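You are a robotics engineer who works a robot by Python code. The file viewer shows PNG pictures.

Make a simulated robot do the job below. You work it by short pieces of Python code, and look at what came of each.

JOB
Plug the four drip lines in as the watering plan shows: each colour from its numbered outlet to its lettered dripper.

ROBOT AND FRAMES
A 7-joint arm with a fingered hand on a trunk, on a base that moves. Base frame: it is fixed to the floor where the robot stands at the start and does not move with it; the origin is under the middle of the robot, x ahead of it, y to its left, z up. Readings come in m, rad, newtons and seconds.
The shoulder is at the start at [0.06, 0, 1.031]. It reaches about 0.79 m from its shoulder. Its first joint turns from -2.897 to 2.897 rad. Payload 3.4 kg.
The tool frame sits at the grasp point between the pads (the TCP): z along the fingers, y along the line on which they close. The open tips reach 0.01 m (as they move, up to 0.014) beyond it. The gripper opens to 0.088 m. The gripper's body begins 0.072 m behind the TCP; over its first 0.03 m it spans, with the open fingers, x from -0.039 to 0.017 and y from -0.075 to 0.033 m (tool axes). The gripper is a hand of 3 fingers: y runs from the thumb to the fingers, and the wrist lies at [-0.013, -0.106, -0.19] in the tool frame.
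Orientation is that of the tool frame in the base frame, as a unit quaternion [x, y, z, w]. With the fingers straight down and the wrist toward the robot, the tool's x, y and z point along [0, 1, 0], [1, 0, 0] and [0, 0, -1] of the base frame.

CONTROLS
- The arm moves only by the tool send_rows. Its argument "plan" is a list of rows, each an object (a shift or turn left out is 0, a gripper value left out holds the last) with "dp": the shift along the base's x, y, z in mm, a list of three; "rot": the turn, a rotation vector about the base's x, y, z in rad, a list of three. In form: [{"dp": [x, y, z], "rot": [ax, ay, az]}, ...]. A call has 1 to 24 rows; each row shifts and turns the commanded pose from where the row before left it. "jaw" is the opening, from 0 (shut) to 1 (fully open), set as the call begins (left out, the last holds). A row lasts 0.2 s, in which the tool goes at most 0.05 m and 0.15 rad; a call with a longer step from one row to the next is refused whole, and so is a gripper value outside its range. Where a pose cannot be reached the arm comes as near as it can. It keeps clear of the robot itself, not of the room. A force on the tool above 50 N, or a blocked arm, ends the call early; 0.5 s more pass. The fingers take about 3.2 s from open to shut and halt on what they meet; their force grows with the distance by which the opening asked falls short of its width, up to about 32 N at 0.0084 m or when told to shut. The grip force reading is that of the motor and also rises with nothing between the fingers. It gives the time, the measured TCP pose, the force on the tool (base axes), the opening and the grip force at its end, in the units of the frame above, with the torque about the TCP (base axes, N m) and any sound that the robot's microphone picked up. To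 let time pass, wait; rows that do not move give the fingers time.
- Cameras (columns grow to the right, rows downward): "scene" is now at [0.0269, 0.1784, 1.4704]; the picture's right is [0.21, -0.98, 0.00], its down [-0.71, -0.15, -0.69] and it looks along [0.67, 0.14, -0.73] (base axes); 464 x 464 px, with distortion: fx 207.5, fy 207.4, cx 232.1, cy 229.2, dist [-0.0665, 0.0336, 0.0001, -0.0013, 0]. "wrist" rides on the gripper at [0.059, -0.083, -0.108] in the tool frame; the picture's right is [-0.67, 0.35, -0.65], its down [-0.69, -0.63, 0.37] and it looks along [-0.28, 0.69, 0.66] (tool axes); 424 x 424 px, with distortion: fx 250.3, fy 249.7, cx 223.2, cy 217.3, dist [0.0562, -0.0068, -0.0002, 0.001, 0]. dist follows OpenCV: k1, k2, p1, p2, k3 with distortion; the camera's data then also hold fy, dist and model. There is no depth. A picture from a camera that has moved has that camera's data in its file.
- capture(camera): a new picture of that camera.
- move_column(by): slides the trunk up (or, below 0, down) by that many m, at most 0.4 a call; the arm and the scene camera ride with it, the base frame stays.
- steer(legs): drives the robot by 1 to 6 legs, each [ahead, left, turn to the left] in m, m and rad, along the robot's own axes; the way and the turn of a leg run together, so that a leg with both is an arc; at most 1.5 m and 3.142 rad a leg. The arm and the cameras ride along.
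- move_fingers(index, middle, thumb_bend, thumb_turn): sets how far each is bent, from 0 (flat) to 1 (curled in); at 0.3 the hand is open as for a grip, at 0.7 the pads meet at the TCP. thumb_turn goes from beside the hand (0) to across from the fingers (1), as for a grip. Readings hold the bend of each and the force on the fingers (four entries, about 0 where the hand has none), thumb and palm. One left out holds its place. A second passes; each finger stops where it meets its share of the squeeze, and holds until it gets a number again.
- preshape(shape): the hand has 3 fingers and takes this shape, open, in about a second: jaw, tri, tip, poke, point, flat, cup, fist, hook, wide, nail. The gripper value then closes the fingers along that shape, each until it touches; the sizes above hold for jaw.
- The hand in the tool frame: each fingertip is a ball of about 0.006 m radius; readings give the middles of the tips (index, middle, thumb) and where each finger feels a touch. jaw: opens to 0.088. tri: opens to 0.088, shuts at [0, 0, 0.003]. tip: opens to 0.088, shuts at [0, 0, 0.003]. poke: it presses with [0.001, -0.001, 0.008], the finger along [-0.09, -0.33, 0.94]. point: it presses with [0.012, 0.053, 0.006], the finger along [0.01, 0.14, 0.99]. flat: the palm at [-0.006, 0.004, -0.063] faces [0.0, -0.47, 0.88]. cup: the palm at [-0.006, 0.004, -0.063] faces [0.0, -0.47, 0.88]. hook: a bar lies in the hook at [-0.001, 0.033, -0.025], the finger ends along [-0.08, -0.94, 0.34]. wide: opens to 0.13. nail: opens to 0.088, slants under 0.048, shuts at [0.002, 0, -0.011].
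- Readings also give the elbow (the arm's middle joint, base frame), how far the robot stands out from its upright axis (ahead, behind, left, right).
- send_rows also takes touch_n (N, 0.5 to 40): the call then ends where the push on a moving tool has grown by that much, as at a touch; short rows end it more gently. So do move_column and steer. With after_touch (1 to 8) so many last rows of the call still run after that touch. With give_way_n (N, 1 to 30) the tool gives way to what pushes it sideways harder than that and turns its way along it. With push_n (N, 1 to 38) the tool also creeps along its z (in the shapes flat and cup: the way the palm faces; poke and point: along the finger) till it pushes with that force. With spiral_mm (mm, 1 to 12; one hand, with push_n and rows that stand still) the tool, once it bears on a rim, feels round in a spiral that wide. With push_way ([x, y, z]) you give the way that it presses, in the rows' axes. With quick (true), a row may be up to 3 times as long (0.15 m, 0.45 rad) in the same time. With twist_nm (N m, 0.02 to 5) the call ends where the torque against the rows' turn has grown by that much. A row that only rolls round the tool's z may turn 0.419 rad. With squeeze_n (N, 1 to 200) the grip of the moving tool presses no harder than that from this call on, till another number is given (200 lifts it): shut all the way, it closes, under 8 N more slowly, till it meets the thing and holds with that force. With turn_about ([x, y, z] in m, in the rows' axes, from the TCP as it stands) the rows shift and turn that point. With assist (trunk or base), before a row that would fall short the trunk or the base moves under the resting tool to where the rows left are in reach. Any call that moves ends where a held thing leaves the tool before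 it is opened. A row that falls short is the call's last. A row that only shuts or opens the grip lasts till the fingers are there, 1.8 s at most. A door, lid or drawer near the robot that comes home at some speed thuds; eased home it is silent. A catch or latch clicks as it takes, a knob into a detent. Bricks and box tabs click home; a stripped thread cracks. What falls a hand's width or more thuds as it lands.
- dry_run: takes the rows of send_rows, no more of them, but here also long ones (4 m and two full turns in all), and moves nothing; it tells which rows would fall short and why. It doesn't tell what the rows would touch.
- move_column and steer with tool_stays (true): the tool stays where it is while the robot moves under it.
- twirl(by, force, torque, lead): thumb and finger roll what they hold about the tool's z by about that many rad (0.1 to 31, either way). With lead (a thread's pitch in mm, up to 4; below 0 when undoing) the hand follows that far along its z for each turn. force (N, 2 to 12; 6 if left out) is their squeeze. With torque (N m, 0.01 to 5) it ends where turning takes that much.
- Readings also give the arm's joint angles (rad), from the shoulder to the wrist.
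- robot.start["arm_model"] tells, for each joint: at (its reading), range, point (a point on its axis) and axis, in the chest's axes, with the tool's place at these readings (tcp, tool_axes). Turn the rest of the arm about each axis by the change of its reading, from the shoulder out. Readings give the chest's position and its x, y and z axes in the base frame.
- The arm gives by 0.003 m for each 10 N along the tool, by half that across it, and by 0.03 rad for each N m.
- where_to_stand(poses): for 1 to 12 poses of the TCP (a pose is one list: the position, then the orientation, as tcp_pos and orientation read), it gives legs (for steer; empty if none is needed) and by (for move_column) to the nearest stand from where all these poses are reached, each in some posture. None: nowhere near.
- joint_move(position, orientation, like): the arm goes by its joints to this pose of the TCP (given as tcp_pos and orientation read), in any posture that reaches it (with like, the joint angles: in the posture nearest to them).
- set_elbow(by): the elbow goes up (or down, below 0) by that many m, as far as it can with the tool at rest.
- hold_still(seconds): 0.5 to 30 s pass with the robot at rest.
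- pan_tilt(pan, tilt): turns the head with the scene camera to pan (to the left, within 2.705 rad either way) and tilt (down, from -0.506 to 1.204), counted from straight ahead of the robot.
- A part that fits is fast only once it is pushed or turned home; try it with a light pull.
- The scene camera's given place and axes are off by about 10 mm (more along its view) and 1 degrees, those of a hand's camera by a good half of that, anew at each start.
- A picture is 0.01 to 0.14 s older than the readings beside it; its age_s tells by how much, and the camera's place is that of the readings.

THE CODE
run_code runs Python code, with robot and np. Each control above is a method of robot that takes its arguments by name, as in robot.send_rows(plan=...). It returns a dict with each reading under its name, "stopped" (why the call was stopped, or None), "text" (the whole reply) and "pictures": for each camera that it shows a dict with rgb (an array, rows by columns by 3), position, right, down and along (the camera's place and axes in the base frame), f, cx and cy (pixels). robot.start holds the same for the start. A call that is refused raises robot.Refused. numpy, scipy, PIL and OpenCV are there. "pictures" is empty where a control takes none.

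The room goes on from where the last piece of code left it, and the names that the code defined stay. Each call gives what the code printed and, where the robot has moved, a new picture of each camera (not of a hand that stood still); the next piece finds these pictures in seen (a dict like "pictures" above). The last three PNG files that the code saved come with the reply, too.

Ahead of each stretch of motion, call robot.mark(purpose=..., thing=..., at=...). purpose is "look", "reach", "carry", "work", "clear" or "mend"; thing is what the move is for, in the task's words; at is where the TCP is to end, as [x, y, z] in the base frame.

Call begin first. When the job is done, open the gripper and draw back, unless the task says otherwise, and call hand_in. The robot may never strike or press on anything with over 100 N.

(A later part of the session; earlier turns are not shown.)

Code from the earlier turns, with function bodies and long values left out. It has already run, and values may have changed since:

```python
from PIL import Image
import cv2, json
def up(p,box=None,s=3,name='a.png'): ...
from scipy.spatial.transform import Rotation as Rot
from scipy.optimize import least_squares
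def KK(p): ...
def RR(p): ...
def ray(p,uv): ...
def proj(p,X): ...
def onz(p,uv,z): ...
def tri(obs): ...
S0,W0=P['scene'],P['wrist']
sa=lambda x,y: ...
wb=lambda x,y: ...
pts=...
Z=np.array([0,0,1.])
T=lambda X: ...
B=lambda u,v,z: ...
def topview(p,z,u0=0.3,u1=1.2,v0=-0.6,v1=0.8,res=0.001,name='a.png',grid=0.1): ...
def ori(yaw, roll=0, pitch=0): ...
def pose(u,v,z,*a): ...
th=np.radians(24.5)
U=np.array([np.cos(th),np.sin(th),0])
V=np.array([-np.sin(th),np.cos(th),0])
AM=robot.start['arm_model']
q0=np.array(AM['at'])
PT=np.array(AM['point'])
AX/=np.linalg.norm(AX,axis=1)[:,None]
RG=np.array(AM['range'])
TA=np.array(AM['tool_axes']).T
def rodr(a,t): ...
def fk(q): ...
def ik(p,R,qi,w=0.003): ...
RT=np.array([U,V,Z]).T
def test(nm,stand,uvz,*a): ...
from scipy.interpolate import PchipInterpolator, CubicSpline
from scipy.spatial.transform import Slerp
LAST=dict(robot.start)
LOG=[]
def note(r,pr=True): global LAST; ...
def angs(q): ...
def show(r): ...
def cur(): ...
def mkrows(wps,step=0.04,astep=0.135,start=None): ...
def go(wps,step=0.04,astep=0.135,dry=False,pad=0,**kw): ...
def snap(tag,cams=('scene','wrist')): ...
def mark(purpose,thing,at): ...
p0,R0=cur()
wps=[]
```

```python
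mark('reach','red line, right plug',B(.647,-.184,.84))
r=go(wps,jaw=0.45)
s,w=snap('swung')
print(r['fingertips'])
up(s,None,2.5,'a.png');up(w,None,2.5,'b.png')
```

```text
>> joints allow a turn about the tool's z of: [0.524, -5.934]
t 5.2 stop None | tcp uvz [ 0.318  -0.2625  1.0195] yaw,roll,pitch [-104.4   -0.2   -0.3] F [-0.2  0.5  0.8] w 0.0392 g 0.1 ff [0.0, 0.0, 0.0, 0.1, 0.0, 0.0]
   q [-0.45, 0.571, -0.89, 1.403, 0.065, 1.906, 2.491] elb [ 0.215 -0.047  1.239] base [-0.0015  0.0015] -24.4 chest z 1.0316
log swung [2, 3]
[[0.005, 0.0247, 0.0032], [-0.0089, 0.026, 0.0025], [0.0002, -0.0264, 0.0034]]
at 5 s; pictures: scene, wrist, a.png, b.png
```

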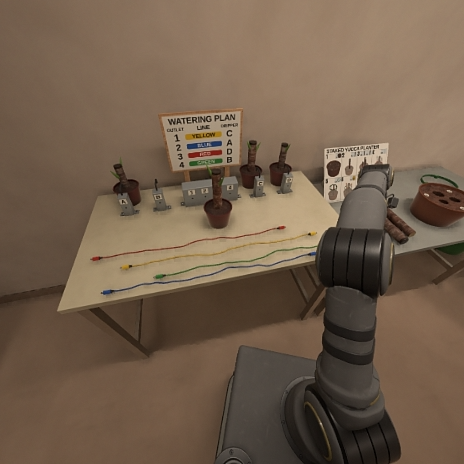

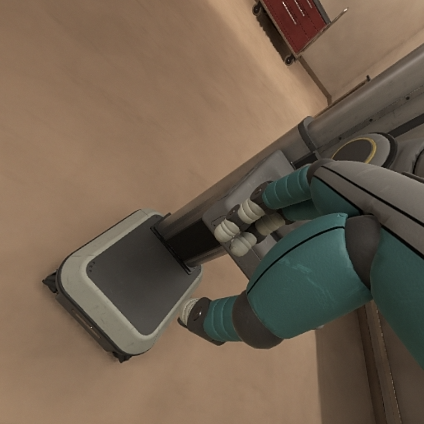

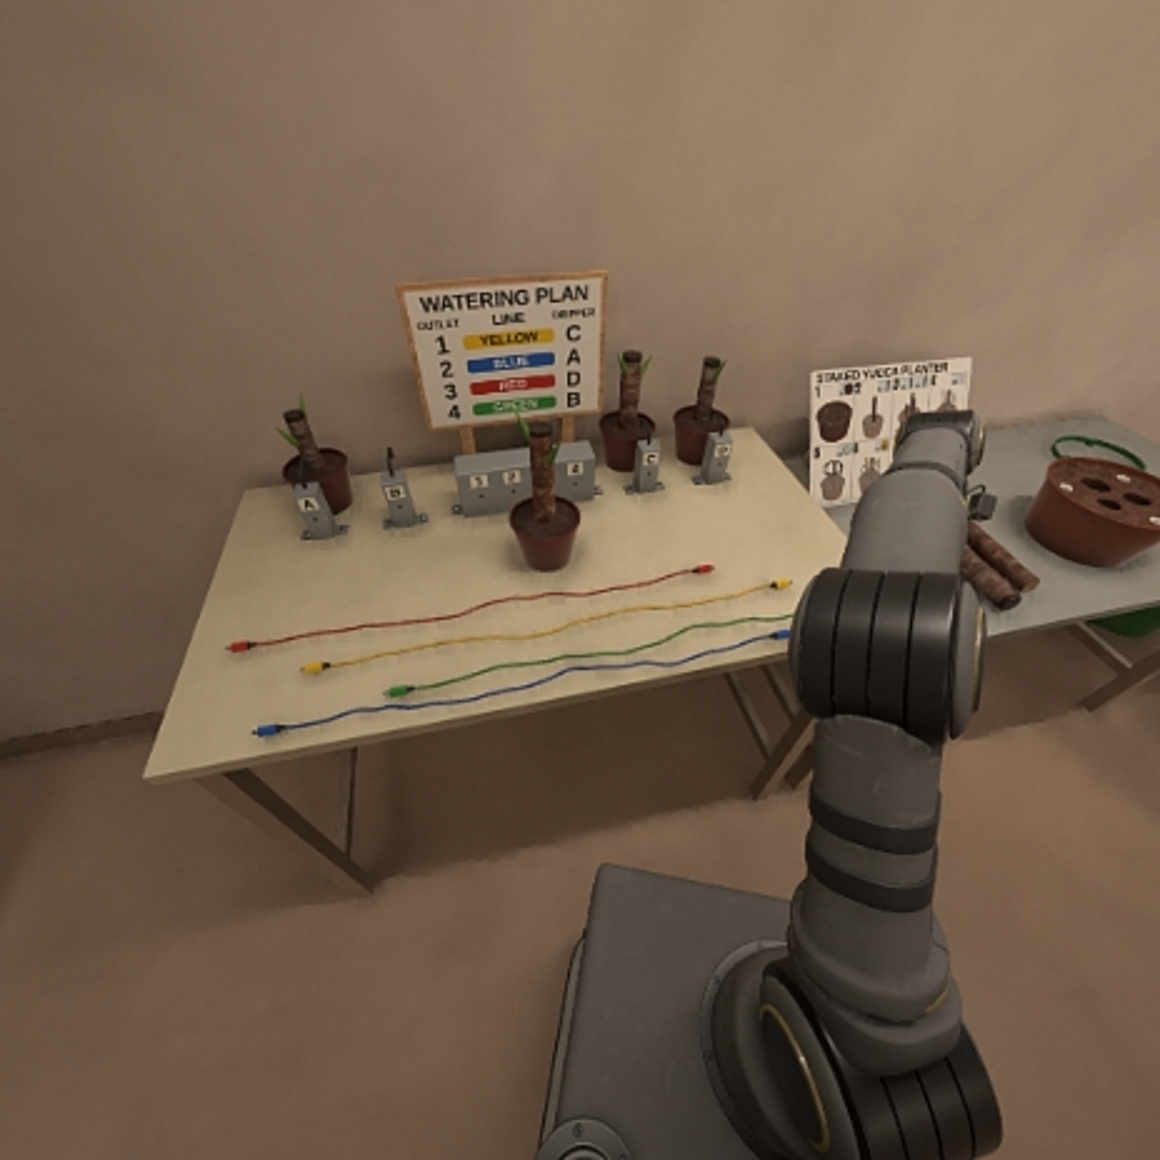

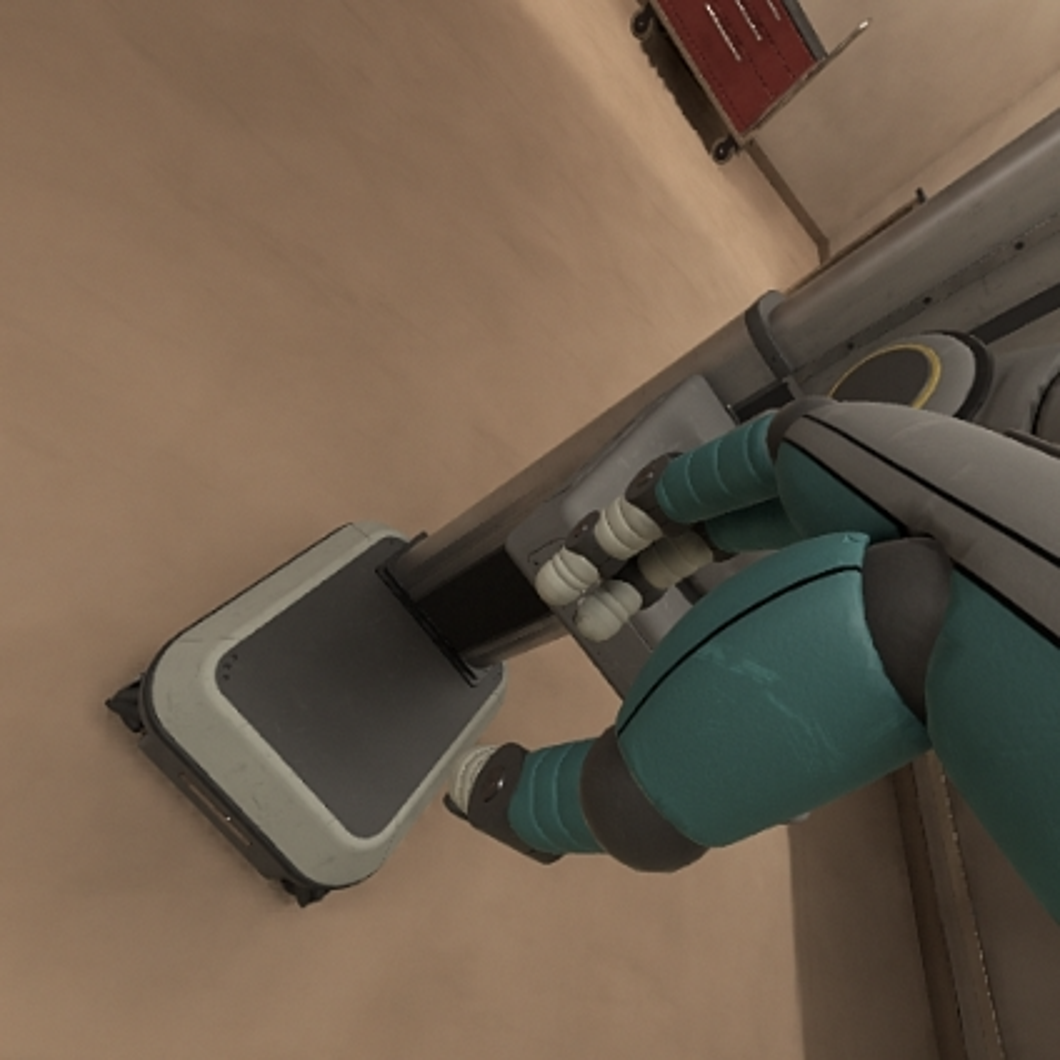

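```python
k=lambda x,y,s=2.5,o=(0,0):((x+.5)/s-.5+o[0],(y+.5)/s-.5+o[1])
for z in (0.72,0.75,0.77,0.79,0.81):
    print(z,'scene corner',onz(s,k(600,862),z)[:2],'front',onz(s,k(780,900),z)[:2],'left',onz(s,k(556,1120),z)[:2],'| W0 front',onz(W0,(222,367),z)[:2],onz(W0,(290,423),z)[:2],'left',onz(W0,(172,422),z)[:2],'| w',onz(w,k(510,540),z)[:2],onz(w,k(620,695),z)[:2],onz(w,k(695,378),z)[:2])
print(T(onz(s,k(143,777),.833)),T(onz(s,k(370,890),0)),T(onz(s,k(757,797),0)))
up(w,(190,130,330,300),6,'a.png');up(s,(50,270,200,370),6,'b.png')
```

```text
0.72 scene corner [0.2132 0.1907] front [ 0.2152 -0.0421] left [-0.0301  0.1899] | W0 front [0.2245 0.0247] [ 0.2222 -0.2459] left [0.0895 0.098 ] | w [ 0.0877 -0.089 ] [0.0985 0.0914] [-0.4428 -0.0723]
0.75 scene corner [0.2058 0.1902] front [ 0.2077 -0.0333] left [-0.0277  0.1894] | W0 front [0.2134 0.0481] [ 0.2113 -0.2074] left [0.086  0.1174] | w [ 0.1175 -0.0936] [0.1275 0.0735] [-0.3739 -0.0781]
0.77 scene corner [0.2009 0.1899] front [ 0.2028 -0.0275] left [-0.0262  0.1891] | W0 front [0.2061 0.0637] [ 0.204  -0.1818] left [0.0836 0.1303] | w [ 0.1373 -0.0966] [0.1468 0.0615] [-0.328 -0.082]
0.79 scene corner [0.196  0.1895] front [ 0.1978 -0.0216] left [-0.0246  0.1887] | W0 front [0.1987 0.0793] [ 0.1967 -0.1562] left [0.0813 0.1431] | w [ 0.1571 -0.0997] [0.1661 0.0496] [-0.282  -0.0859]
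0.81 scene corner [0.1911 0.1892] front [ 0.1928 -0.0158] left [-0.0231  0.1884] | W0 front [0.1913 0.0949] [ 0.1894 -0.1305] left [0.0789 0.156 ] | w [ 0.177  -0.1028] [0.1854 0.0376] [-0.2361 -0.0898]
[0.4604 0.6349 0.833 ] [0.4981 0.6035 0.    ] [ 0.5034 -0.447   0.    ]
at 5 s; pictures: a.png, b.png
```

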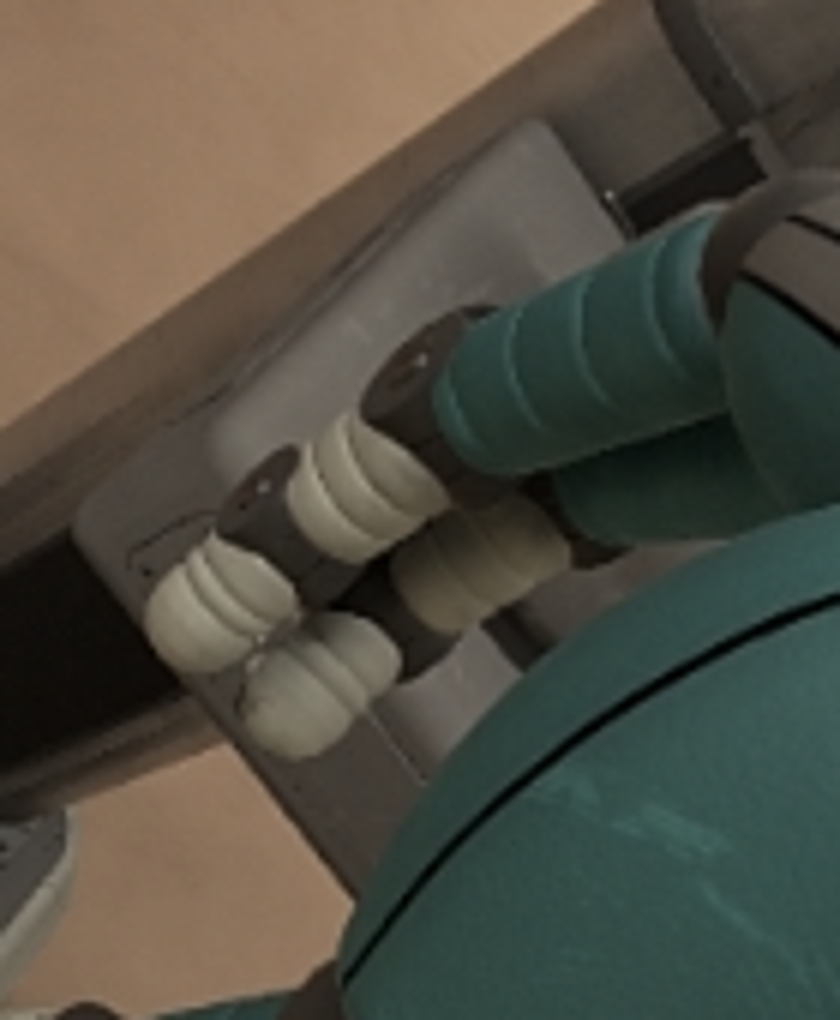

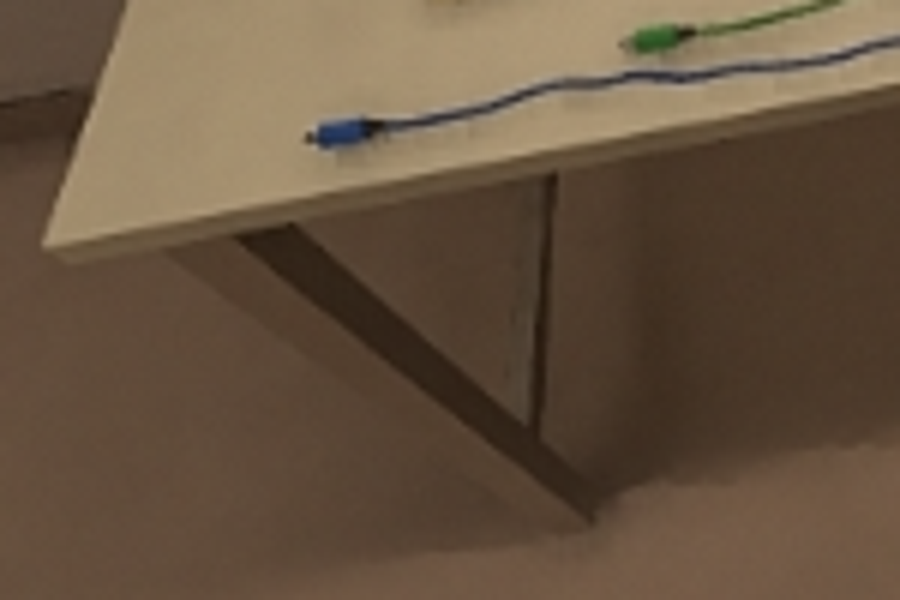

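```python
def drive(u,v,h=0,**kw):
    x,y,a=LAST['robot x, y, heading']; d=B(u,v,0)[:2]-[x,y]; d=np.array([[np.cos(a),np.sin(a)],[-np.sin(a),np.cos(a)]])@d; t=th+np.radians(h)-a
    if abs(t)>1e-4: d=np.linalg.solve(np.array([[np.sin(t),-(1-np.cos(t))],[1-np.cos(t),np.sin(t)]])/t,d)
    r=robot.steer(legs=[[float(d[0]),float(d[1]),float(t)]],**kw)
    for l in r['text'].split('\n'):
        if l.split(':')[0] not in robot.start: print('  >>',l)
    return note(r)
r=drive(0.248,-0.085)
s,w=snap('stand1')
up(s,(0,60,464,360),3,'a.png');up(w,None,2.5,'b.png')
```

```text
t 7.1 stop None | tcp uvz [ 0.6462 -0.1826  1.0195] yaw,roll,pitch [-78.9  -0.   -0.3] F [1.1 0.4 0.8] w 0.0392 g 0.0 ff [0.0, 0.0, 0.0, 0.1, 0.1, 0.0]
   q [-0.45, 0.571, -0.89, 1.4, 0.065, 1.906, 2.491] elb [ 0.462 -0.034  1.238] base [ 0.246  -0.0829] 1.0 chest z 1.0315
log stand1 [4, 5]
at 7 s; pictures: scene, wrist, a.png, b.png
```

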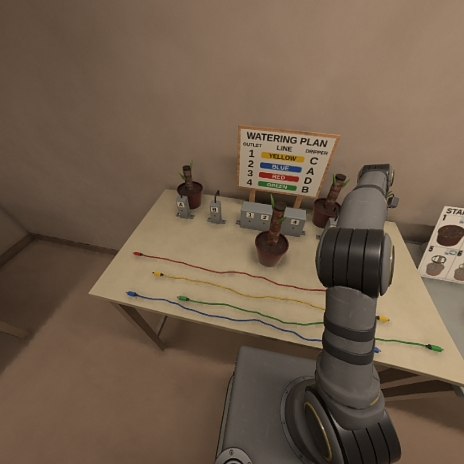

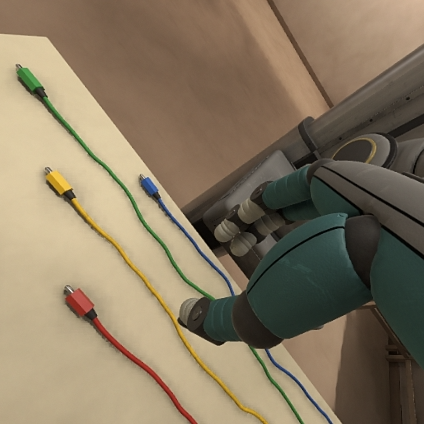

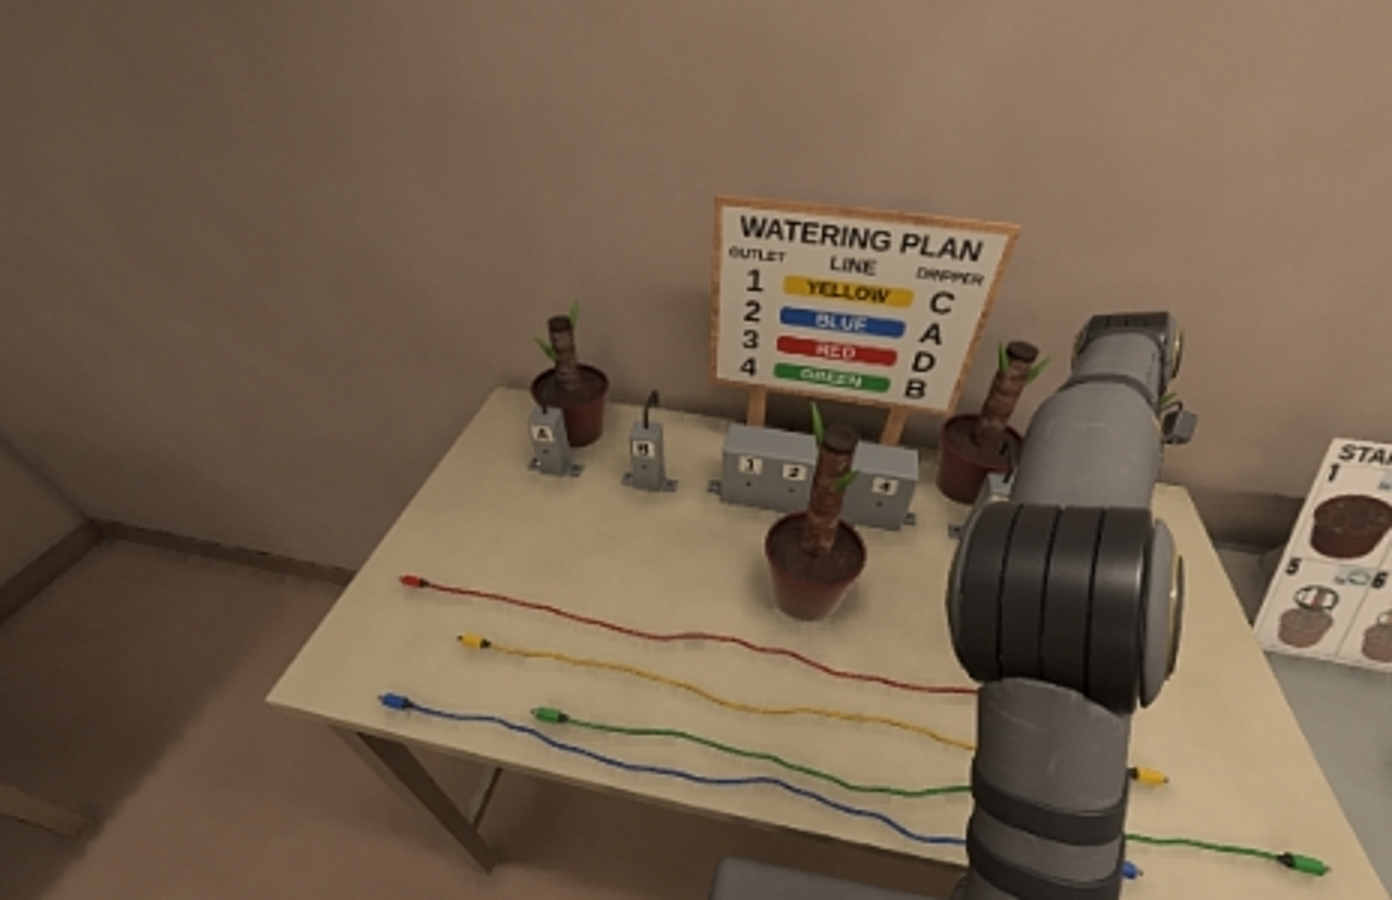

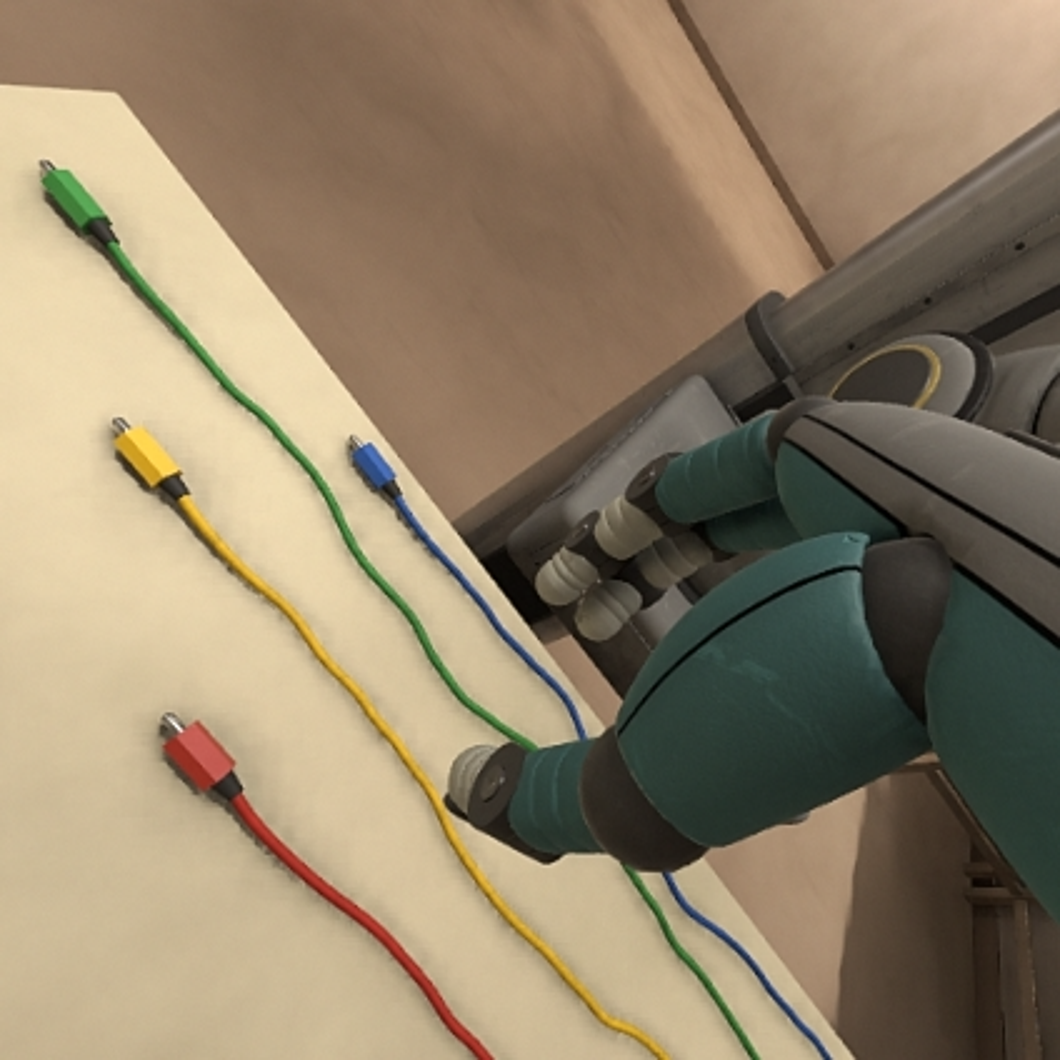

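```python
def cmask(p,col):
    h=cv2.cvtColor(np.asarray(p['rgb']).astype(np.uint8),cv2.COLOR_RGB2HSV).astype(int);H,S_,V_=h[...,0],h[...,1],h[...,2]
    return {'r':((H<7)|(H>172))&(S_>120)&(V_>70),'y':(H>17)&(H<30)&(S_>140)&(V_>90),'g':(H>45)&(H<80)&(S_>90),'b':(H>98)&(H<125)&(S_>80)}[col]
def tiles(items,half=14,s=10,name='a.png',ncol=4,marks=None):
    ims=[]
    for n,(i,c) in enumerate(items):
        p=LOG[i] if isinstance(i,int) else i
        x0,y0=int(round(c[0]))-half,int(round(c[1]))-half
        im=np.array(Image.fromarray(np.asarray(p['rgb']).astype(np.uint8)).crop((x0,y0,x0+2*half,y0+2*half)).resize((2*half*s,2*half*s),Image.BICUBIC))
        for m in (marks[n] if marks else [c]):
            cv2.drawMarker(im,(int((m[0]-x0+.5)*s),int((m[1]-y0+.5)*s)),(0,255,255),0,7,1)
        cv2.putText(im,'%s %d,%d'%(i if isinstance(i,int) else '',x0,y0),(2,12),0,0.45,(255,255,255),1); ims.append(im)
    while len(ims)%ncol: ims.append(ims[0]*0)
    Image.fromarray(np.vstack([np.hstack(ims[j:j+ncol]) for j in range(0,len(ims),ncol)])).save(name)
k4=lambda x,y:k(x,y,3,(0,60))
OBS={}
def ob(n,i,uv): OBS.setdefault(n,{})[i]=np.array(uv,float)
for n,(a,b) in pts.items():
    ob(n,0,sa(*a)); ob(n,1,wb(*b))
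for n,uv in {'holeA':(545,452),'holeB':(646,468),'h1':(749,484),'h2':(794,491),'green L':(547,715),'labB':(643,448),'lab1':(750,465),'signBL':(711,383),'signTR':(1021,226),'stemtop':(841,435),'h4':(880,505),'yR':(1151,777),'gR':(1307,865),'rL':(410,581),'yL':(472,641),'bL':(394,701),'cFL':(267,699),'cBL':(500,387),'cBR':(1185,487),'signTL':(714,196)}.items(): ob(n,4,k4(*uv))
for n,uv in {'h4':(681,414),'yR':(1013,574),'gR':(1139,593),'rL':(142,673),'rR':(886,550),'bR':(1015,654),'cFR':(1226,637),'cBR':(964,324),'cBL':(153,423),'signTL':(394,95)}.items(): ob(n,0,sa(*uv))
for n,uv in {'yL':(315,667),'bL':(266,731),'cFL':(143,777)}.items(): ob(n,2,k(*uv))
ob('yL',1,k(418,259,8,(0,80)))
for n,uv in {'gR':(74,200),'yR':(147,457),'bR':(373,466),'rR':(198,756),'cFR':(118,92)}.items(): ob(n,5,k(*uv))
CAL={'scene':np.zeros(6),'wrist':np.zeros(6)}
def fix(p,c=None,e=None):
    c=CAL[p['cam']] if c is None else c
    if e is not None: c=c+e
    R=RR(p); u_,_,v_=np.linalg.svd(R); R=u_@v_; q=dict(p); q['position']=p['position']+R@c[:3]; R2=R@Rot.from_rotvec(c[3:]).as_matrix(); q['right'],q['down'],q['along']=R2.T; return q
def pj(p,X):
    Xc=(np.atleast_2d(X)-p['position'])@RR(p); x=Xc[:,0]/Xc[:,2]; y=Xc[:,1]/Xc[:,2]; k1,k2,p1,p2,k3=p['dist']; r2=x*x+y*y; f=1+k1*r2+k2*r2*r2
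    return np.c_[(x*f+2*p1*x*y+p2*(r2+2*x*x))*p['f']+p['cx'],(y*f+p1*(r2+2*y*y)+2*p2*x*y)*p['fy']+p['cy']]
TOOLOBS=[(3,np.array([0.005,0.0255,0.003]),k(205,618,6,(190,130))),(3,np.array([-0.009,0.026,0.003]),k(298,705,6,(190,130)))]
SAMEZ=[['green L','yR','gR','rL','rR','bR','yL','bL'],['cFL','cFR','cBL','cBR'],['holeA','holeB','h1','h2','h3','h4','hC','hD']]
def toolX(p,x): return np.array(p['read']['tcp_pos'])+Rot.from_quat(p['read']['orientation']).apply(x)
def bundle(pr=True):
    global XP,EP
    names=[n for n in OBS if len(OBS[n])>1]; ims=sorted({i for n in names for i in OBS[n]}); ni=len(ims)
    X0=np.array([tri([(fix(LOG[i]),uv) for i,uv in OBS[n].items()])[0] for n in names])
    per={i:([j for j,n in enumerate(names) if i in OBS[n]],np.array([OBS[n][i] for n in names if i in OBS[n]])) for i in ims}
    def f(x,rep=False):
        C={'scene':x[:6],'wrist':x[6:12]};E=x[12:12+6*ni].reshape(-1,6);X=x[12+6*ni:].reshape(-1,3)
        res=[x[:6]/[.007,.007,.012,.012,.012,.012],x[6:12]/[.004,.004,.007,.007,.007,.007],(E/[.0005,.0005,.0005,.0018,.0018,.0018]).ravel()]
        for a,i in enumerate(ims):
            d=pj(fix(LOG[i],C[LOG[i]['cam']],E[a]),X[per[i][0]])-per[i][1]; res.append(d.ravel()/0.45)
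            if rep: print(i,'rms %.2f'%np.sqrt((d**2).mean()),(E[a]*1000).round(1),[(names[j],dd.round(1)) for j,dd in zip(per[i][0],d) if np.abs(dd).max()>1.0])
        for i,xt,uv in TOOLOBS:
            d=pj(fix(LOG[i],C[LOG[i]['cam']]),toolX(LOG[i],xt))[0]-uv; res.append(d/2.0)
            if rep: print('tool',i,d)
        for g in SAMEZ:
            z=np.array([X[names.index(n),2] for n in g if n in names]); res.append((z-z.mean())/0.0005)
        return np.concatenate(res)
    so=least_squares(f,np.r_[CAL['scene'],CAL['wrist'],np.zeros(6*ni),X0.ravel()],loss='soft_l1',f_scale=2,x_scale=0.001)
    x=so.x; CAL['scene'],CAL['wrist']=x[:6],x[6:12]; sd=np.sqrt(np.diag(np.linalg.inv(so.jac.T@so.jac)))
    XP=dict(zip(names,x[12+6*ni:].reshape(-1,3))); EP=dict(zip(ims,x[12:12+6*ni].reshape(-1,6)))
    if pr:
        f(x,True); print(CAL,sd[:12])
        for n,s_ in zip(names,sd[12+6*ni:].reshape(-1,3)):
            if pr is True or n in pr: print(n,T(XP[n]),(s_*1000).round(1))
bundle()
tiles([(5,OBS['rR'][5]),(5,OBS['yR'][5])],half=30,s=10,ncol=2)
```

```text
0 rms 0.22 [ 0.1 -0.  -0.  -0.2  1.2 -0.2] []
1 rms 0.19 [-0.  -0.1 -0.   0.6 -0.3 -0.1] []
2 rms 0.24 [-0.  -0.   0.   0.4  0.2  0.2] []
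4 rms 0.20 [-0.1  0.1 -0.  -0.1 -1.2  0. ] []
5 rms 0.10 [-0.  -0.   0.  -0.2  0.  -0.4] []
tool 3 [0.8329 0.9299]
tool 3 [-0.1893  0.2405]
{'scene': array([-0.0018,  0.004 , -0.0082,  0.0086,  0.0096, -0.0009]), 'wrist': array([ 0.0017, -0.0008,  0.004 ,  0.0018, -0.0016, -0.007 ])} [0.0032 0.0036 0.0045 0.0046 0.0041 0.0039 0.0012 0.0012 0.004  0.0042 0.0044 0.0052]
holeA [0.8857 0.4593 0.8736] [4.9 5.5 5.6]
holeB [0.8864 0.3091 0.8736] [5.  4.4 5.6]
h1 [0.8872 0.1585 0.8736] [5.1 3.6 5.6]
h2 [0.8887 0.0969 0.8736] [5.3 3.3 5.6]
hC [ 0.893  -0.1742  0.8737] [6.8 3.1 5.6]
green L [0.5224 0.3164 0.83  ] [2.  2.2 3.3]
labB [0.8866 0.3095 0.9087] [5.4 4.5 5.6]
lab1 [0.8868 0.1582 0.9079] [5.9 3.7 5.8]
signBL [0.9941 0.2367 0.9576] [6.9 4.9 6. ]
signTR [ 1.0058 -0.1022  1.2124] [9.9 3.6 5.7]
stemtop [0.763  0.0572 1.0782] [4.8 2.5 4.4]
h4 [ 0.8872 -0.0223  0.8736] [5.5 3.  5.6]
yR [ 0.5941 -0.3207  0.83  ] [2.5 1.9 3.3]
gR [ 0.5396 -0.4428  0.8299] [2.8 2.8 3.3]
rL [0.6533 0.5595 0.83  ] [3.4 4.3 3.3]
yL [0.5893 0.4396 0.8299] [2.6 3.  3.3]
bL [0.4971 0.491  0.8299] [2.9 3.3 3.3]
cFL [0.467  0.6382 0.8232] [3.6 4.3 3.9]
cBL [1.0855 0.6399 0.8232] [6.2 7.2 3.9]
cBR [ 1.0906 -0.5057  0.8232] [8.1 4.4 3.9]
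signTL [0.9833 0.2367 1.2188] [17.7 12.1  7.8]
rR [ 0.6568 -0.2026  0.8299] [2.4 1.5 3.3]
bR [ 0.4961 -0.2699  0.8299] [2.2 1.7 3.3]
cFR [ 0.4711 -0.5066  0.8233] [3.  3.6 3.8]
at 7 s; pictures: a.png
```

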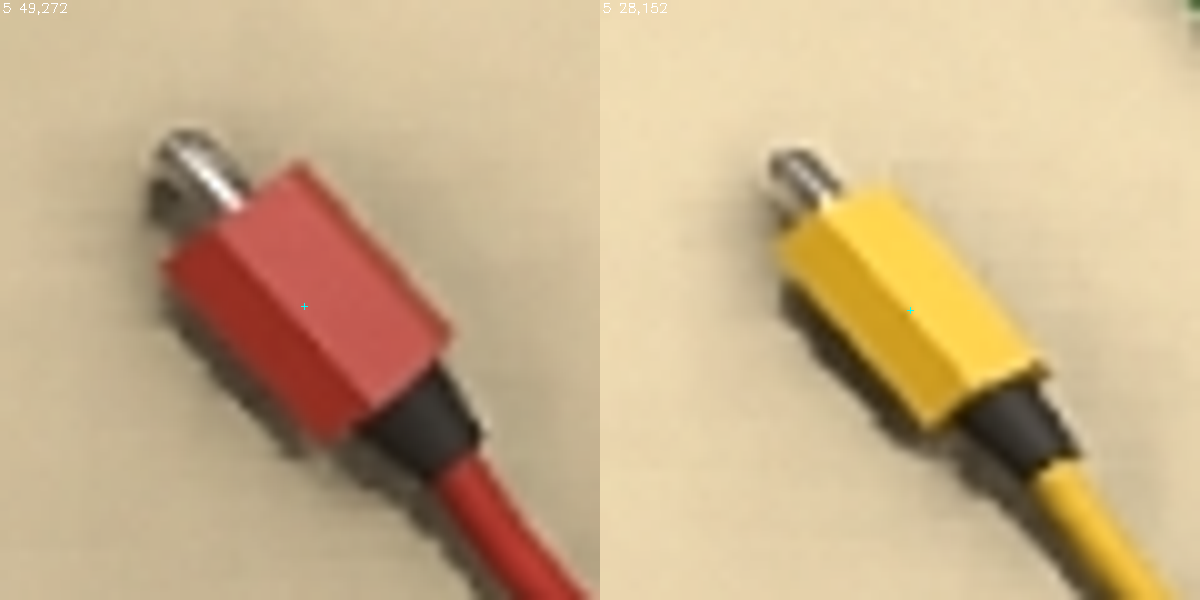

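```python
p=fix(LOG[5]); a=T(onz(p,k(180,152,10,(49,272)),.831)); b=T(onz(p,k(457,462,10,(49,272)),.831)); print(a,b,np.linalg.norm(a-b),np.degrees(np.arctan2(*(a-b)[1::-1])))
r=go([(B(.657,-.203,.882),ori(-88))],step=0.03)
s,w=snap('over rR')
up(w,None,2.5,'b.png')
```

```text
[ 0.656  -0.2223  0.831 ] [ 0.6562 -0.1807  0.831 ] 0.04163106317068253 -90.19682252082514
  >> joints allow a turn about the tool's z of: [0.873, -2.618]
t 8.8 stop None | tcp uvz [ 0.6571 -0.2021  0.8858] yaw,roll,pitch [-87.8  -0.1  -0.1] F [-0.5 -0.2  0.6] w 0.0392 g 0.0 ff [0.1, 0.1, 0.0, 0.0, 0.1, 0.1]
   q [-0.311, 0.836, -0.805, 1.473, 0.272, 1.648, 2.573] elb [ 0.512 -0.037  1.189] base [ 0.2458 -0.0828] 1.0 chest z 1.0315
log over rR [6, 7]
at 9 s; pictures: scene, wrist, b.png
```

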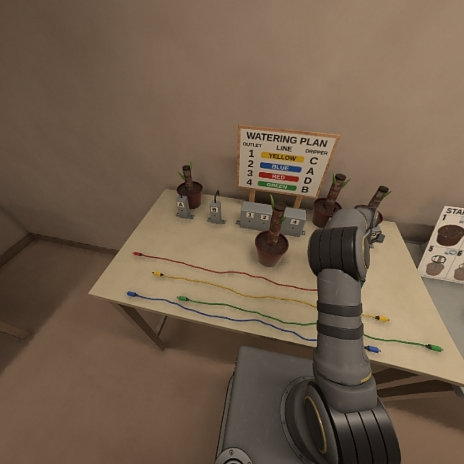

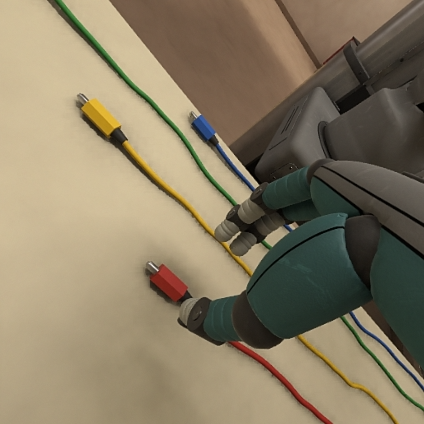

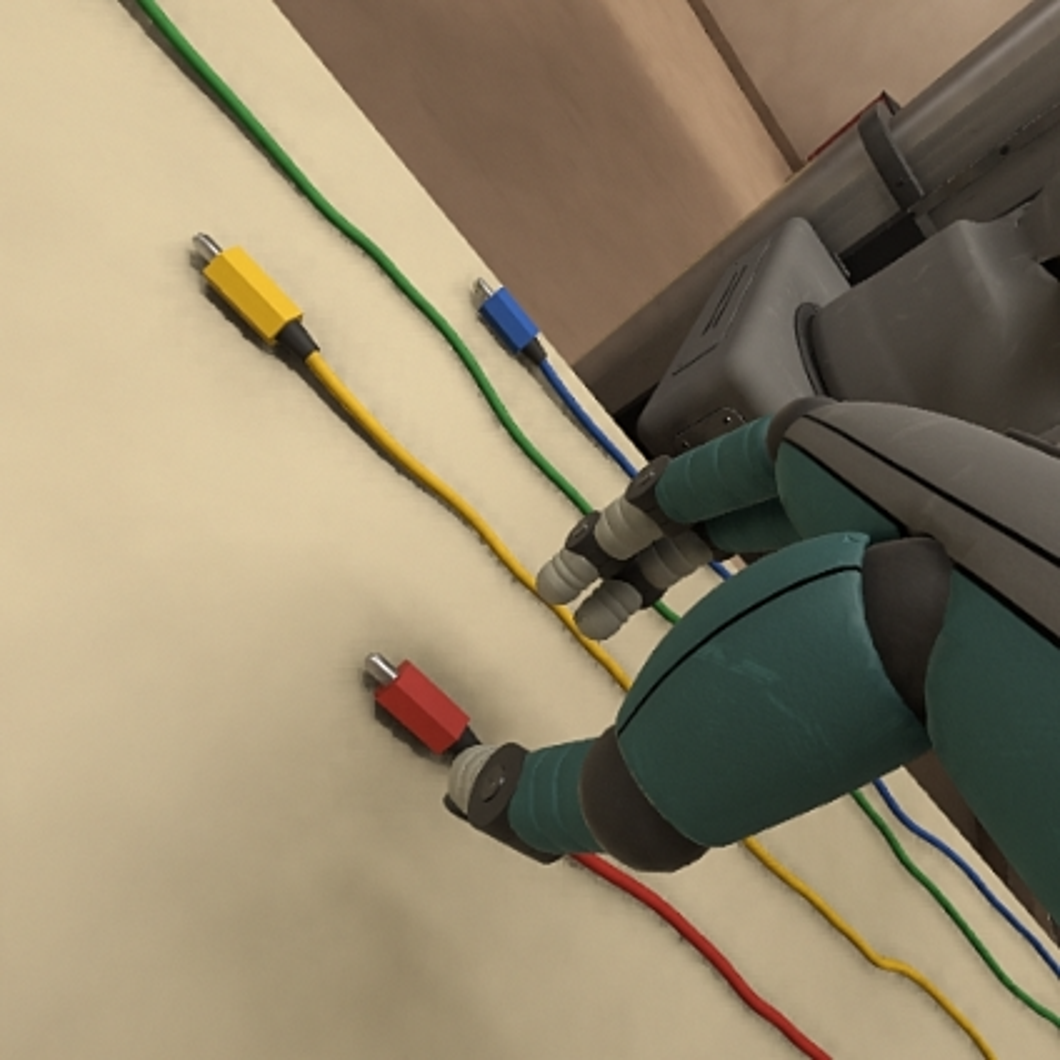

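```python
for n,uv in {'yR':(253,296),'bR':(508,320),'rR':(423,707)}.items(): ob(n,7,k(*uv))
tiles([(7,OBS['rR'][7]),(7,OBS['yR'][7]),(7,OBS['bR'][7]),(5,OBS['bR'][5])],half=32,s=10,ncol=2)
```

```text
at 9 s; pictures: a.png
```

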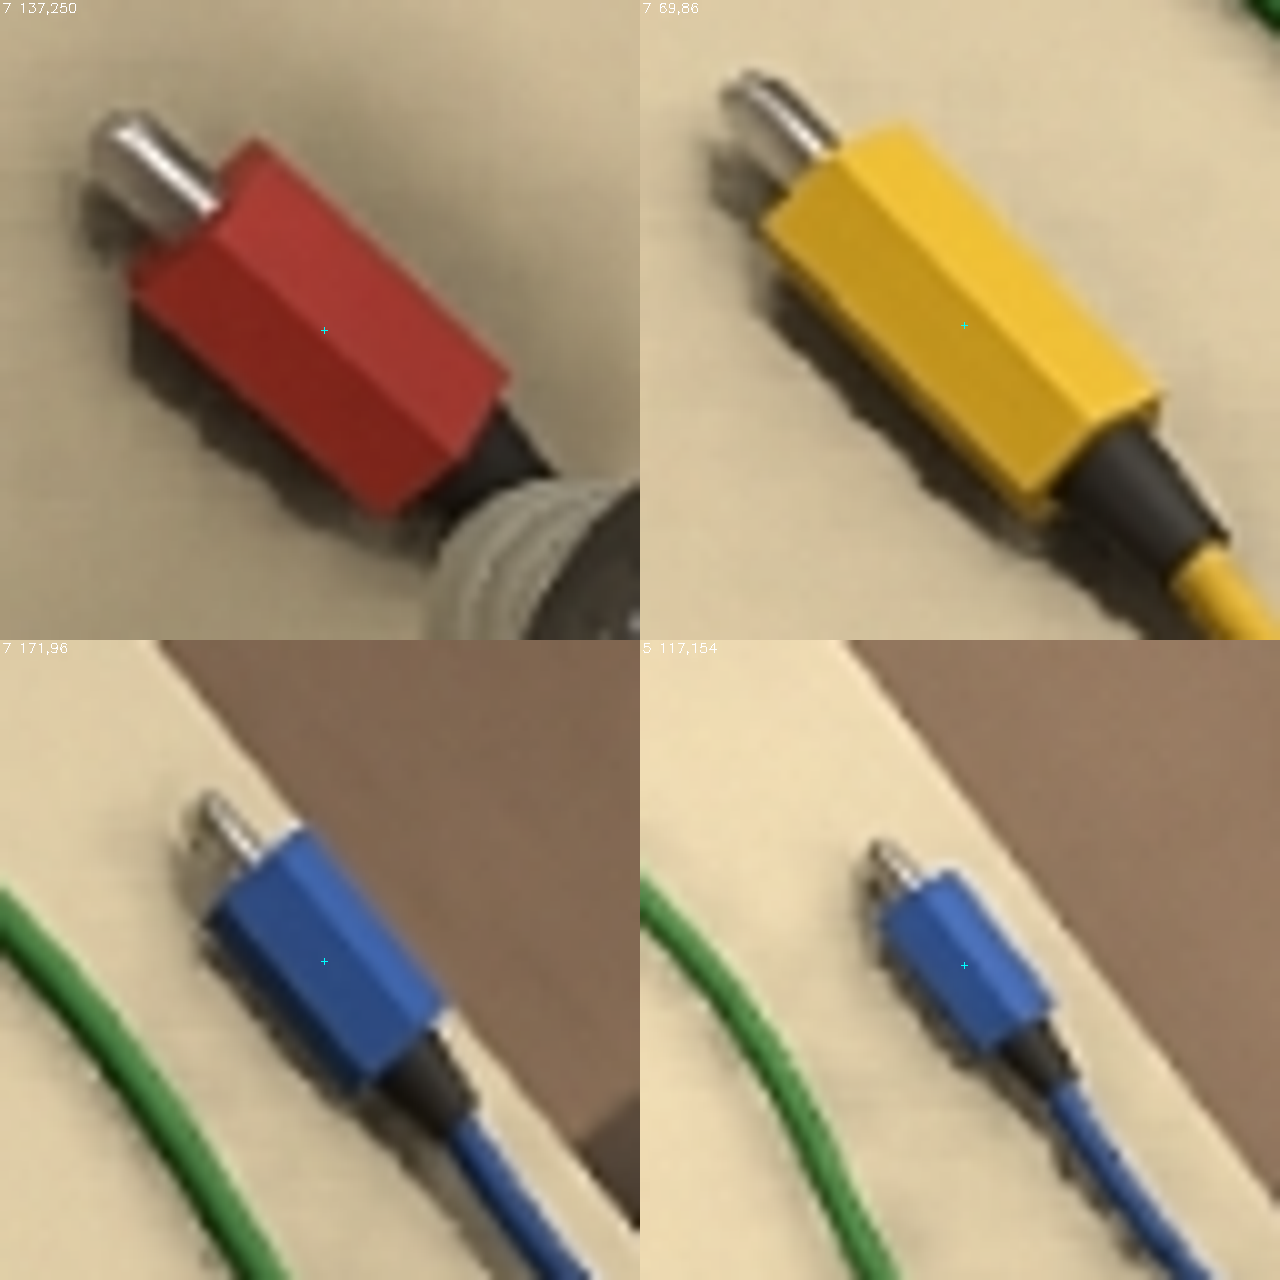

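```python
t7=lambda x,y:k(x,y,10,(137,250)); t5=lambda x,y:k(x,y,10,(49,272))
for n,(a,b) in dict(r1=((260,141),(288,169)),r2=((212,222),(220,228)),r3=((130,291),(162,270)),r4=((511,378),(446,344)),r5=((459,461),(380,406)),r6=((381,523),(322,448)),rtip=((122,140),(180,150))).items(): ob(n,7,t7(*a)); ob(n,5,t5(*b))
t7=lambda x,y:k(x-640,y,10,(69,86)); t5=lambda x,y:k(x-600,y,10,(28,152))
for n,(a,b) in dict(y1=((908,120),(886,186)),y2=((831,152),(821,209)),y3=((761,223),(772,253)),y4=((1162,392),(1038,363)),y5=((1091,421),(975,388)),y6=((1026,496),(927,430)),ytip=((745,93),(788,165)),yboot=((1197,556),(1058,466))).items(): ob(n,7,t7(*a)); ob(n,5,t5(*b))
SAMEZ+= [['r1','r2','r4','r5','y1','y2','y4','y5']]; SAMEZ[0]+=['r3','r6','y3','y6','rtip','ytip','yboot']
bundle()
```

```text
0 rms 0.24 [ 0.1 -0.   0.  -0.3  0.9 -0.2] []
1 rms 0.19 [-0.  -0.1 -0.   0.2 -0.1 -0.4] []
2 rms 0.24 [-0.  -0.   0.   0.5  0.1  0.3] []
4 rms 0.22 [-0.1  0.1 -0.1  0.  -0.8 -0. ] []
5 rms 0.26 [-0.2 -0.4  0.1  0.9 -0.5  0.2] []
7 rms 0.20 [ 0.2  0.4 -0.  -0.7  0.4  0. ] []
tool 3 [0.6408 0.8229]
tool 3 [-0.145   0.2474]
{'scene': array([-0.0016,  0.0042, -0.0085,  0.0097,  0.0112,  0.0019]), 'wrist': array([ 0.0019, -0.0004,  0.0059,  0.0033, -0.0014, -0.0027])} [0.0032 0.0037 0.0043 0.0044 0.004  0.0036 0.0011 0.0011 0.0034 0.0038 0.0036 0.0041]
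holeA [0.888  0.4575 0.8742] [4.5 4.9 4.6]
holeB [0.888  0.3072 0.8742] [4.6 4.  4.6]
h1 [0.8882 0.1566 0.8742] [4.7 3.3 4.6]
h2 [0.8894 0.095  0.8741] [4.9 3.1 4.6]
hC [ 0.8928 -0.1758  0.8743] [6.5 2.8 4.7]
green L [0.5233 0.3155 0.8307] [1.8 2.  2.5]
labB [0.8878 0.3075 0.9096] [5.1 4.1 4.8]
lab1 [0.8879 0.1562 0.9084] [5.6 3.4 5. ]
signBL [0.9952 0.2344 0.9585] [6.5 4.5 5.1]
signTR [ 1.0062 -0.1053  1.2128] [9.1 3.2 5. ]
stemtop [0.7637 0.0552 1.0781] [4.6 2.3 3.9]
h4 [ 0.8873 -0.0243  0.8742] [5.1 2.8 4.6]
yR [ 0.5927 -0.3209  0.8306] [2.2 1.4 2.4]
gR [ 0.5378 -0.4432  0.8307] [2.4 2.  2.5]
rL [0.6552 0.5584 0.8307] [3.1 3.8 2.5]
yL [0.5907 0.4383 0.8307] [2.4 2.5 2.5]
bL [0.4987 0.4902 0.8307] [2.7 2.9 2.5]
cFL [0.469  0.6373 0.8242] [3.2 3.9 3.3]
cBL [1.0882 0.6377 0.8243] [5.7 6.8 3.3]
cBR [ 1.0884 -0.5079  0.8243] [7.7 3.9 3.3]
signTL [0.9836 0.2341 1.2199] [17.6 11.9  7.6]
rR [ 0.655  -0.2036  0.831 ] [2.2 1.1 2.5]
bR [ 0.4951 -0.2705  0.8306] [2.1 1.3 2.5]
cFR [ 0.4691 -0.507   0.8243] [2.7 2.9 3.2]
r1 [ 0.6502 -0.2164  0.8362] [2.3 1.1 2.5]
r2 [ 0.6573 -0.2158  0.8364] [2.2 1.1 2.5]
r3 [ 0.6617 -0.2159  0.8305] [2.2 1.1 2.5]
r4 [ 0.6505 -0.1918  0.8365] [2.2 1.1 2.5]
r5 [ 0.6579 -0.1917  0.8365] [2.3 1.1 2.5]
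r6 [ 0.6621 -0.1919  0.8307] [2.2 1.1 2.5]
rtip [ 0.6542 -0.2233  0.8308] [2.2 1.1 2.5]
y1 [ 0.5882 -0.3325  0.8365] [2.3 1.4 2.5]
y2 [ 0.5956 -0.3323  0.8364] [2.3 1.4 2.5]
y3 [ 0.6    -0.3321  0.8307] [2.3 1.4 2.5]
y4 [ 0.5883 -0.3086  0.8365] [2.2 1.3 2.5]
y5 [ 0.5956 -0.3089  0.8365] [2.3 1.3 2.5]
y6 [ 0.6001 -0.3084  0.8306] [2.2 1.3 2.5]
ytip [ 0.5924 -0.3406  0.8306] [2.3 1.5 2.5]
yboot [ 0.5917 -0.299   0.8306] [2.2 1.3 2.5]
at 9 s; pictures: none, as the robot has not moved
```

```python
PITCH=10
g=B(.6543,-.2023,.835); Rg=ori(-90.5,0,PITCH)
mark('reach','red line, right plug',g)
r=go([(g+[0,0,.012],Rg)],step=0.015,astep=0.06,jaw=0.38)
r=go([(g+[0,0,-.005],Rg)],step=0.002,touch_n=2.5)
s,w=snap('at rR')
print(r['fingertips'])
tiles([(len(LOG)-1,(215,265))],half=70,s=8,ncol=1)
```

```text
>> joints allow a turn about the tool's z of: [0.873, -6.283]
t 10.2 stop None | tcp uvz [ 0.6548 -0.2035  0.843 ] yaw,roll,pitch [-90.7  -0.1  10.1] F [0.2 0.1 0.6] w 0.034 g 0.1 ff [0.0, 0.1, 0.0, 0.1, 0.0, 0.0]
   q [-0.391, 0.929, -0.819, 1.527, 0.278, 1.517, 2.74] elb [ 0.52  -0.019  1.168] base [ 0.2458 -0.0828] 1.0 chest z 1.0315
  >> touch: [-, [-0.0138, 0.0213, 0.0098], -]
  >> joints allow a turn about the tool's z of: [0.873, -6.283]
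t 12.0 stop None | tcp uvz [ 0.6546 -0.2015  0.8326] yaw,roll,pitch [-90.7  -0.1  10.1] F [-0.1 -0.2  2.4] w 0.034 g 0.0 ff [0.0, 1.6, 0.1, 0.0, 0.0, 0.0]
   q [-0.386, 0.953, -0.806, 1.527, 0.291, 1.496, 2.745] elb [ 0.525 -0.018  1.161] base [ 0.2458 -0.0828] 1.0 chest z 1.0315
log at rR [8, 9]
[[0.0058, 0.0229, 0.0029], [-0.0088, 0.0215, 0.0029], [-0.0001, -0.0236, 0.0023]]
at 12 s; pictures: scene, wrist, a.png
```

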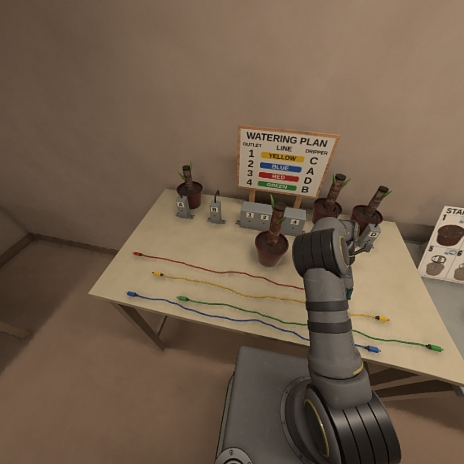

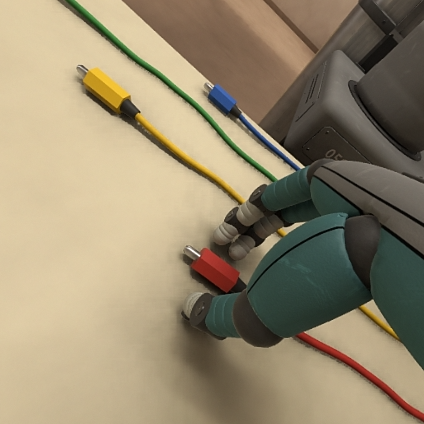

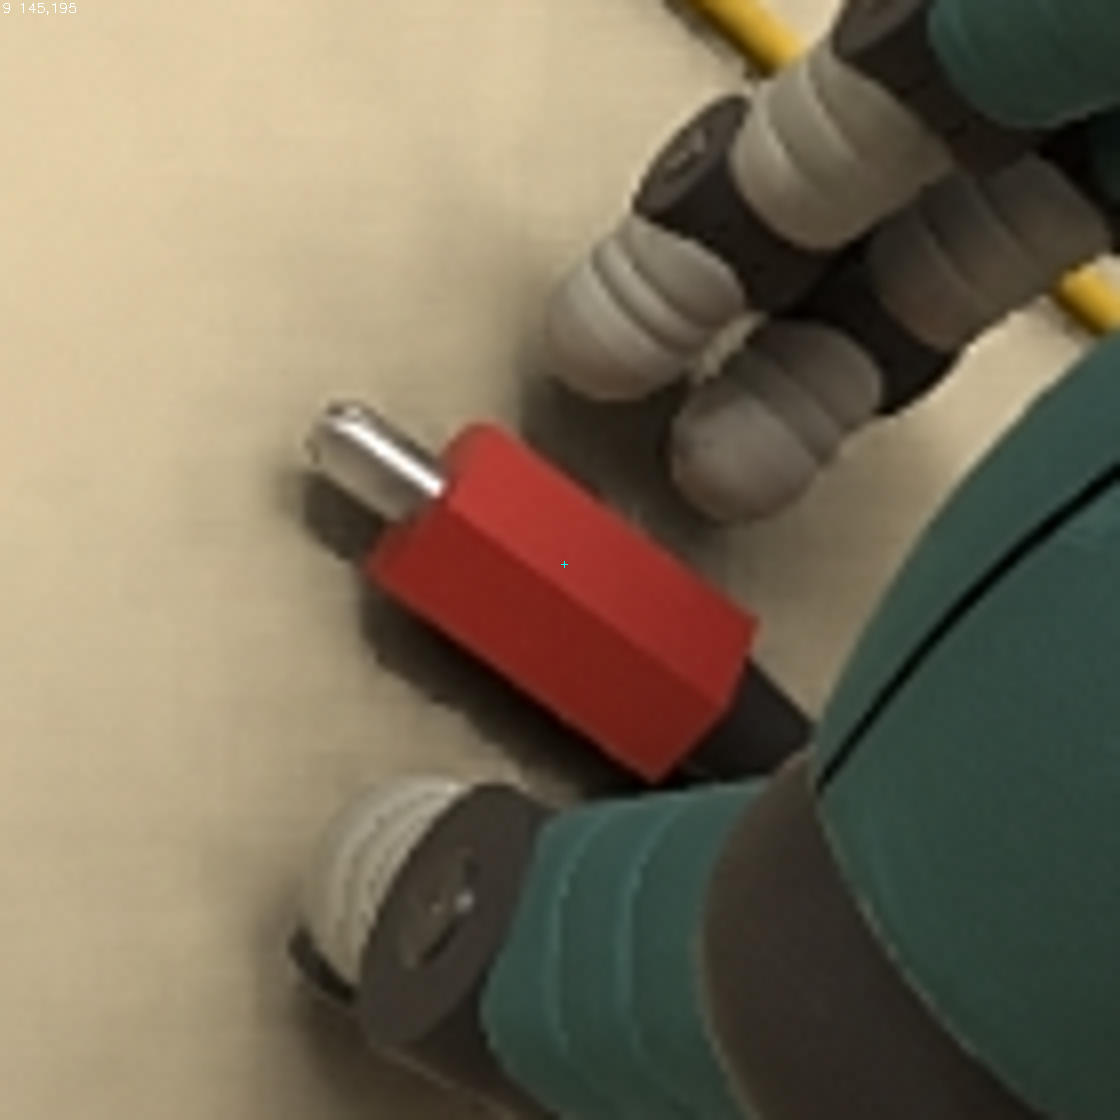

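```python
t9=lambda x,y:k(x,y,8,(145,195))
for n,a in dict(r1=(497,422),r2=(446,495),r3=(368,575),r4=(758,622),r5=(727,707),r6=(653,784),rtip=(331,428)).items(): ob(n,9,t9(*a))
for i in (3,5,7,9): print(i,T(np.array(LOG[i]['read']['tcp_pos'])),Rot.from_quat(LOG[i]['read']['orientation']).inv().apply(LOG[i]['position']-LOG[i]['read']['tcp_pos']))
rr=robot.capture(camera='wrist'); print(rr['text'])
tiles([(9,(107,90)),(9,(222,99))],half=36,s=9,ncol=2)
```

```text
3 [ 0.318  -0.2625  1.0195] [ 0.0594 -0.0832 -0.1076]
5 [ 0.6462 -0.1826  1.0195] [ 0.0591 -0.084  -0.1077]
7 [ 0.6571 -0.2021  0.8858] [ 0.0607 -0.0832 -0.1072]
9 [ 0.6546 -0.2015  0.8326] [ 0.0599 -0.0823 -0.1055]
taken
at 12 s; pictures: a.png
```

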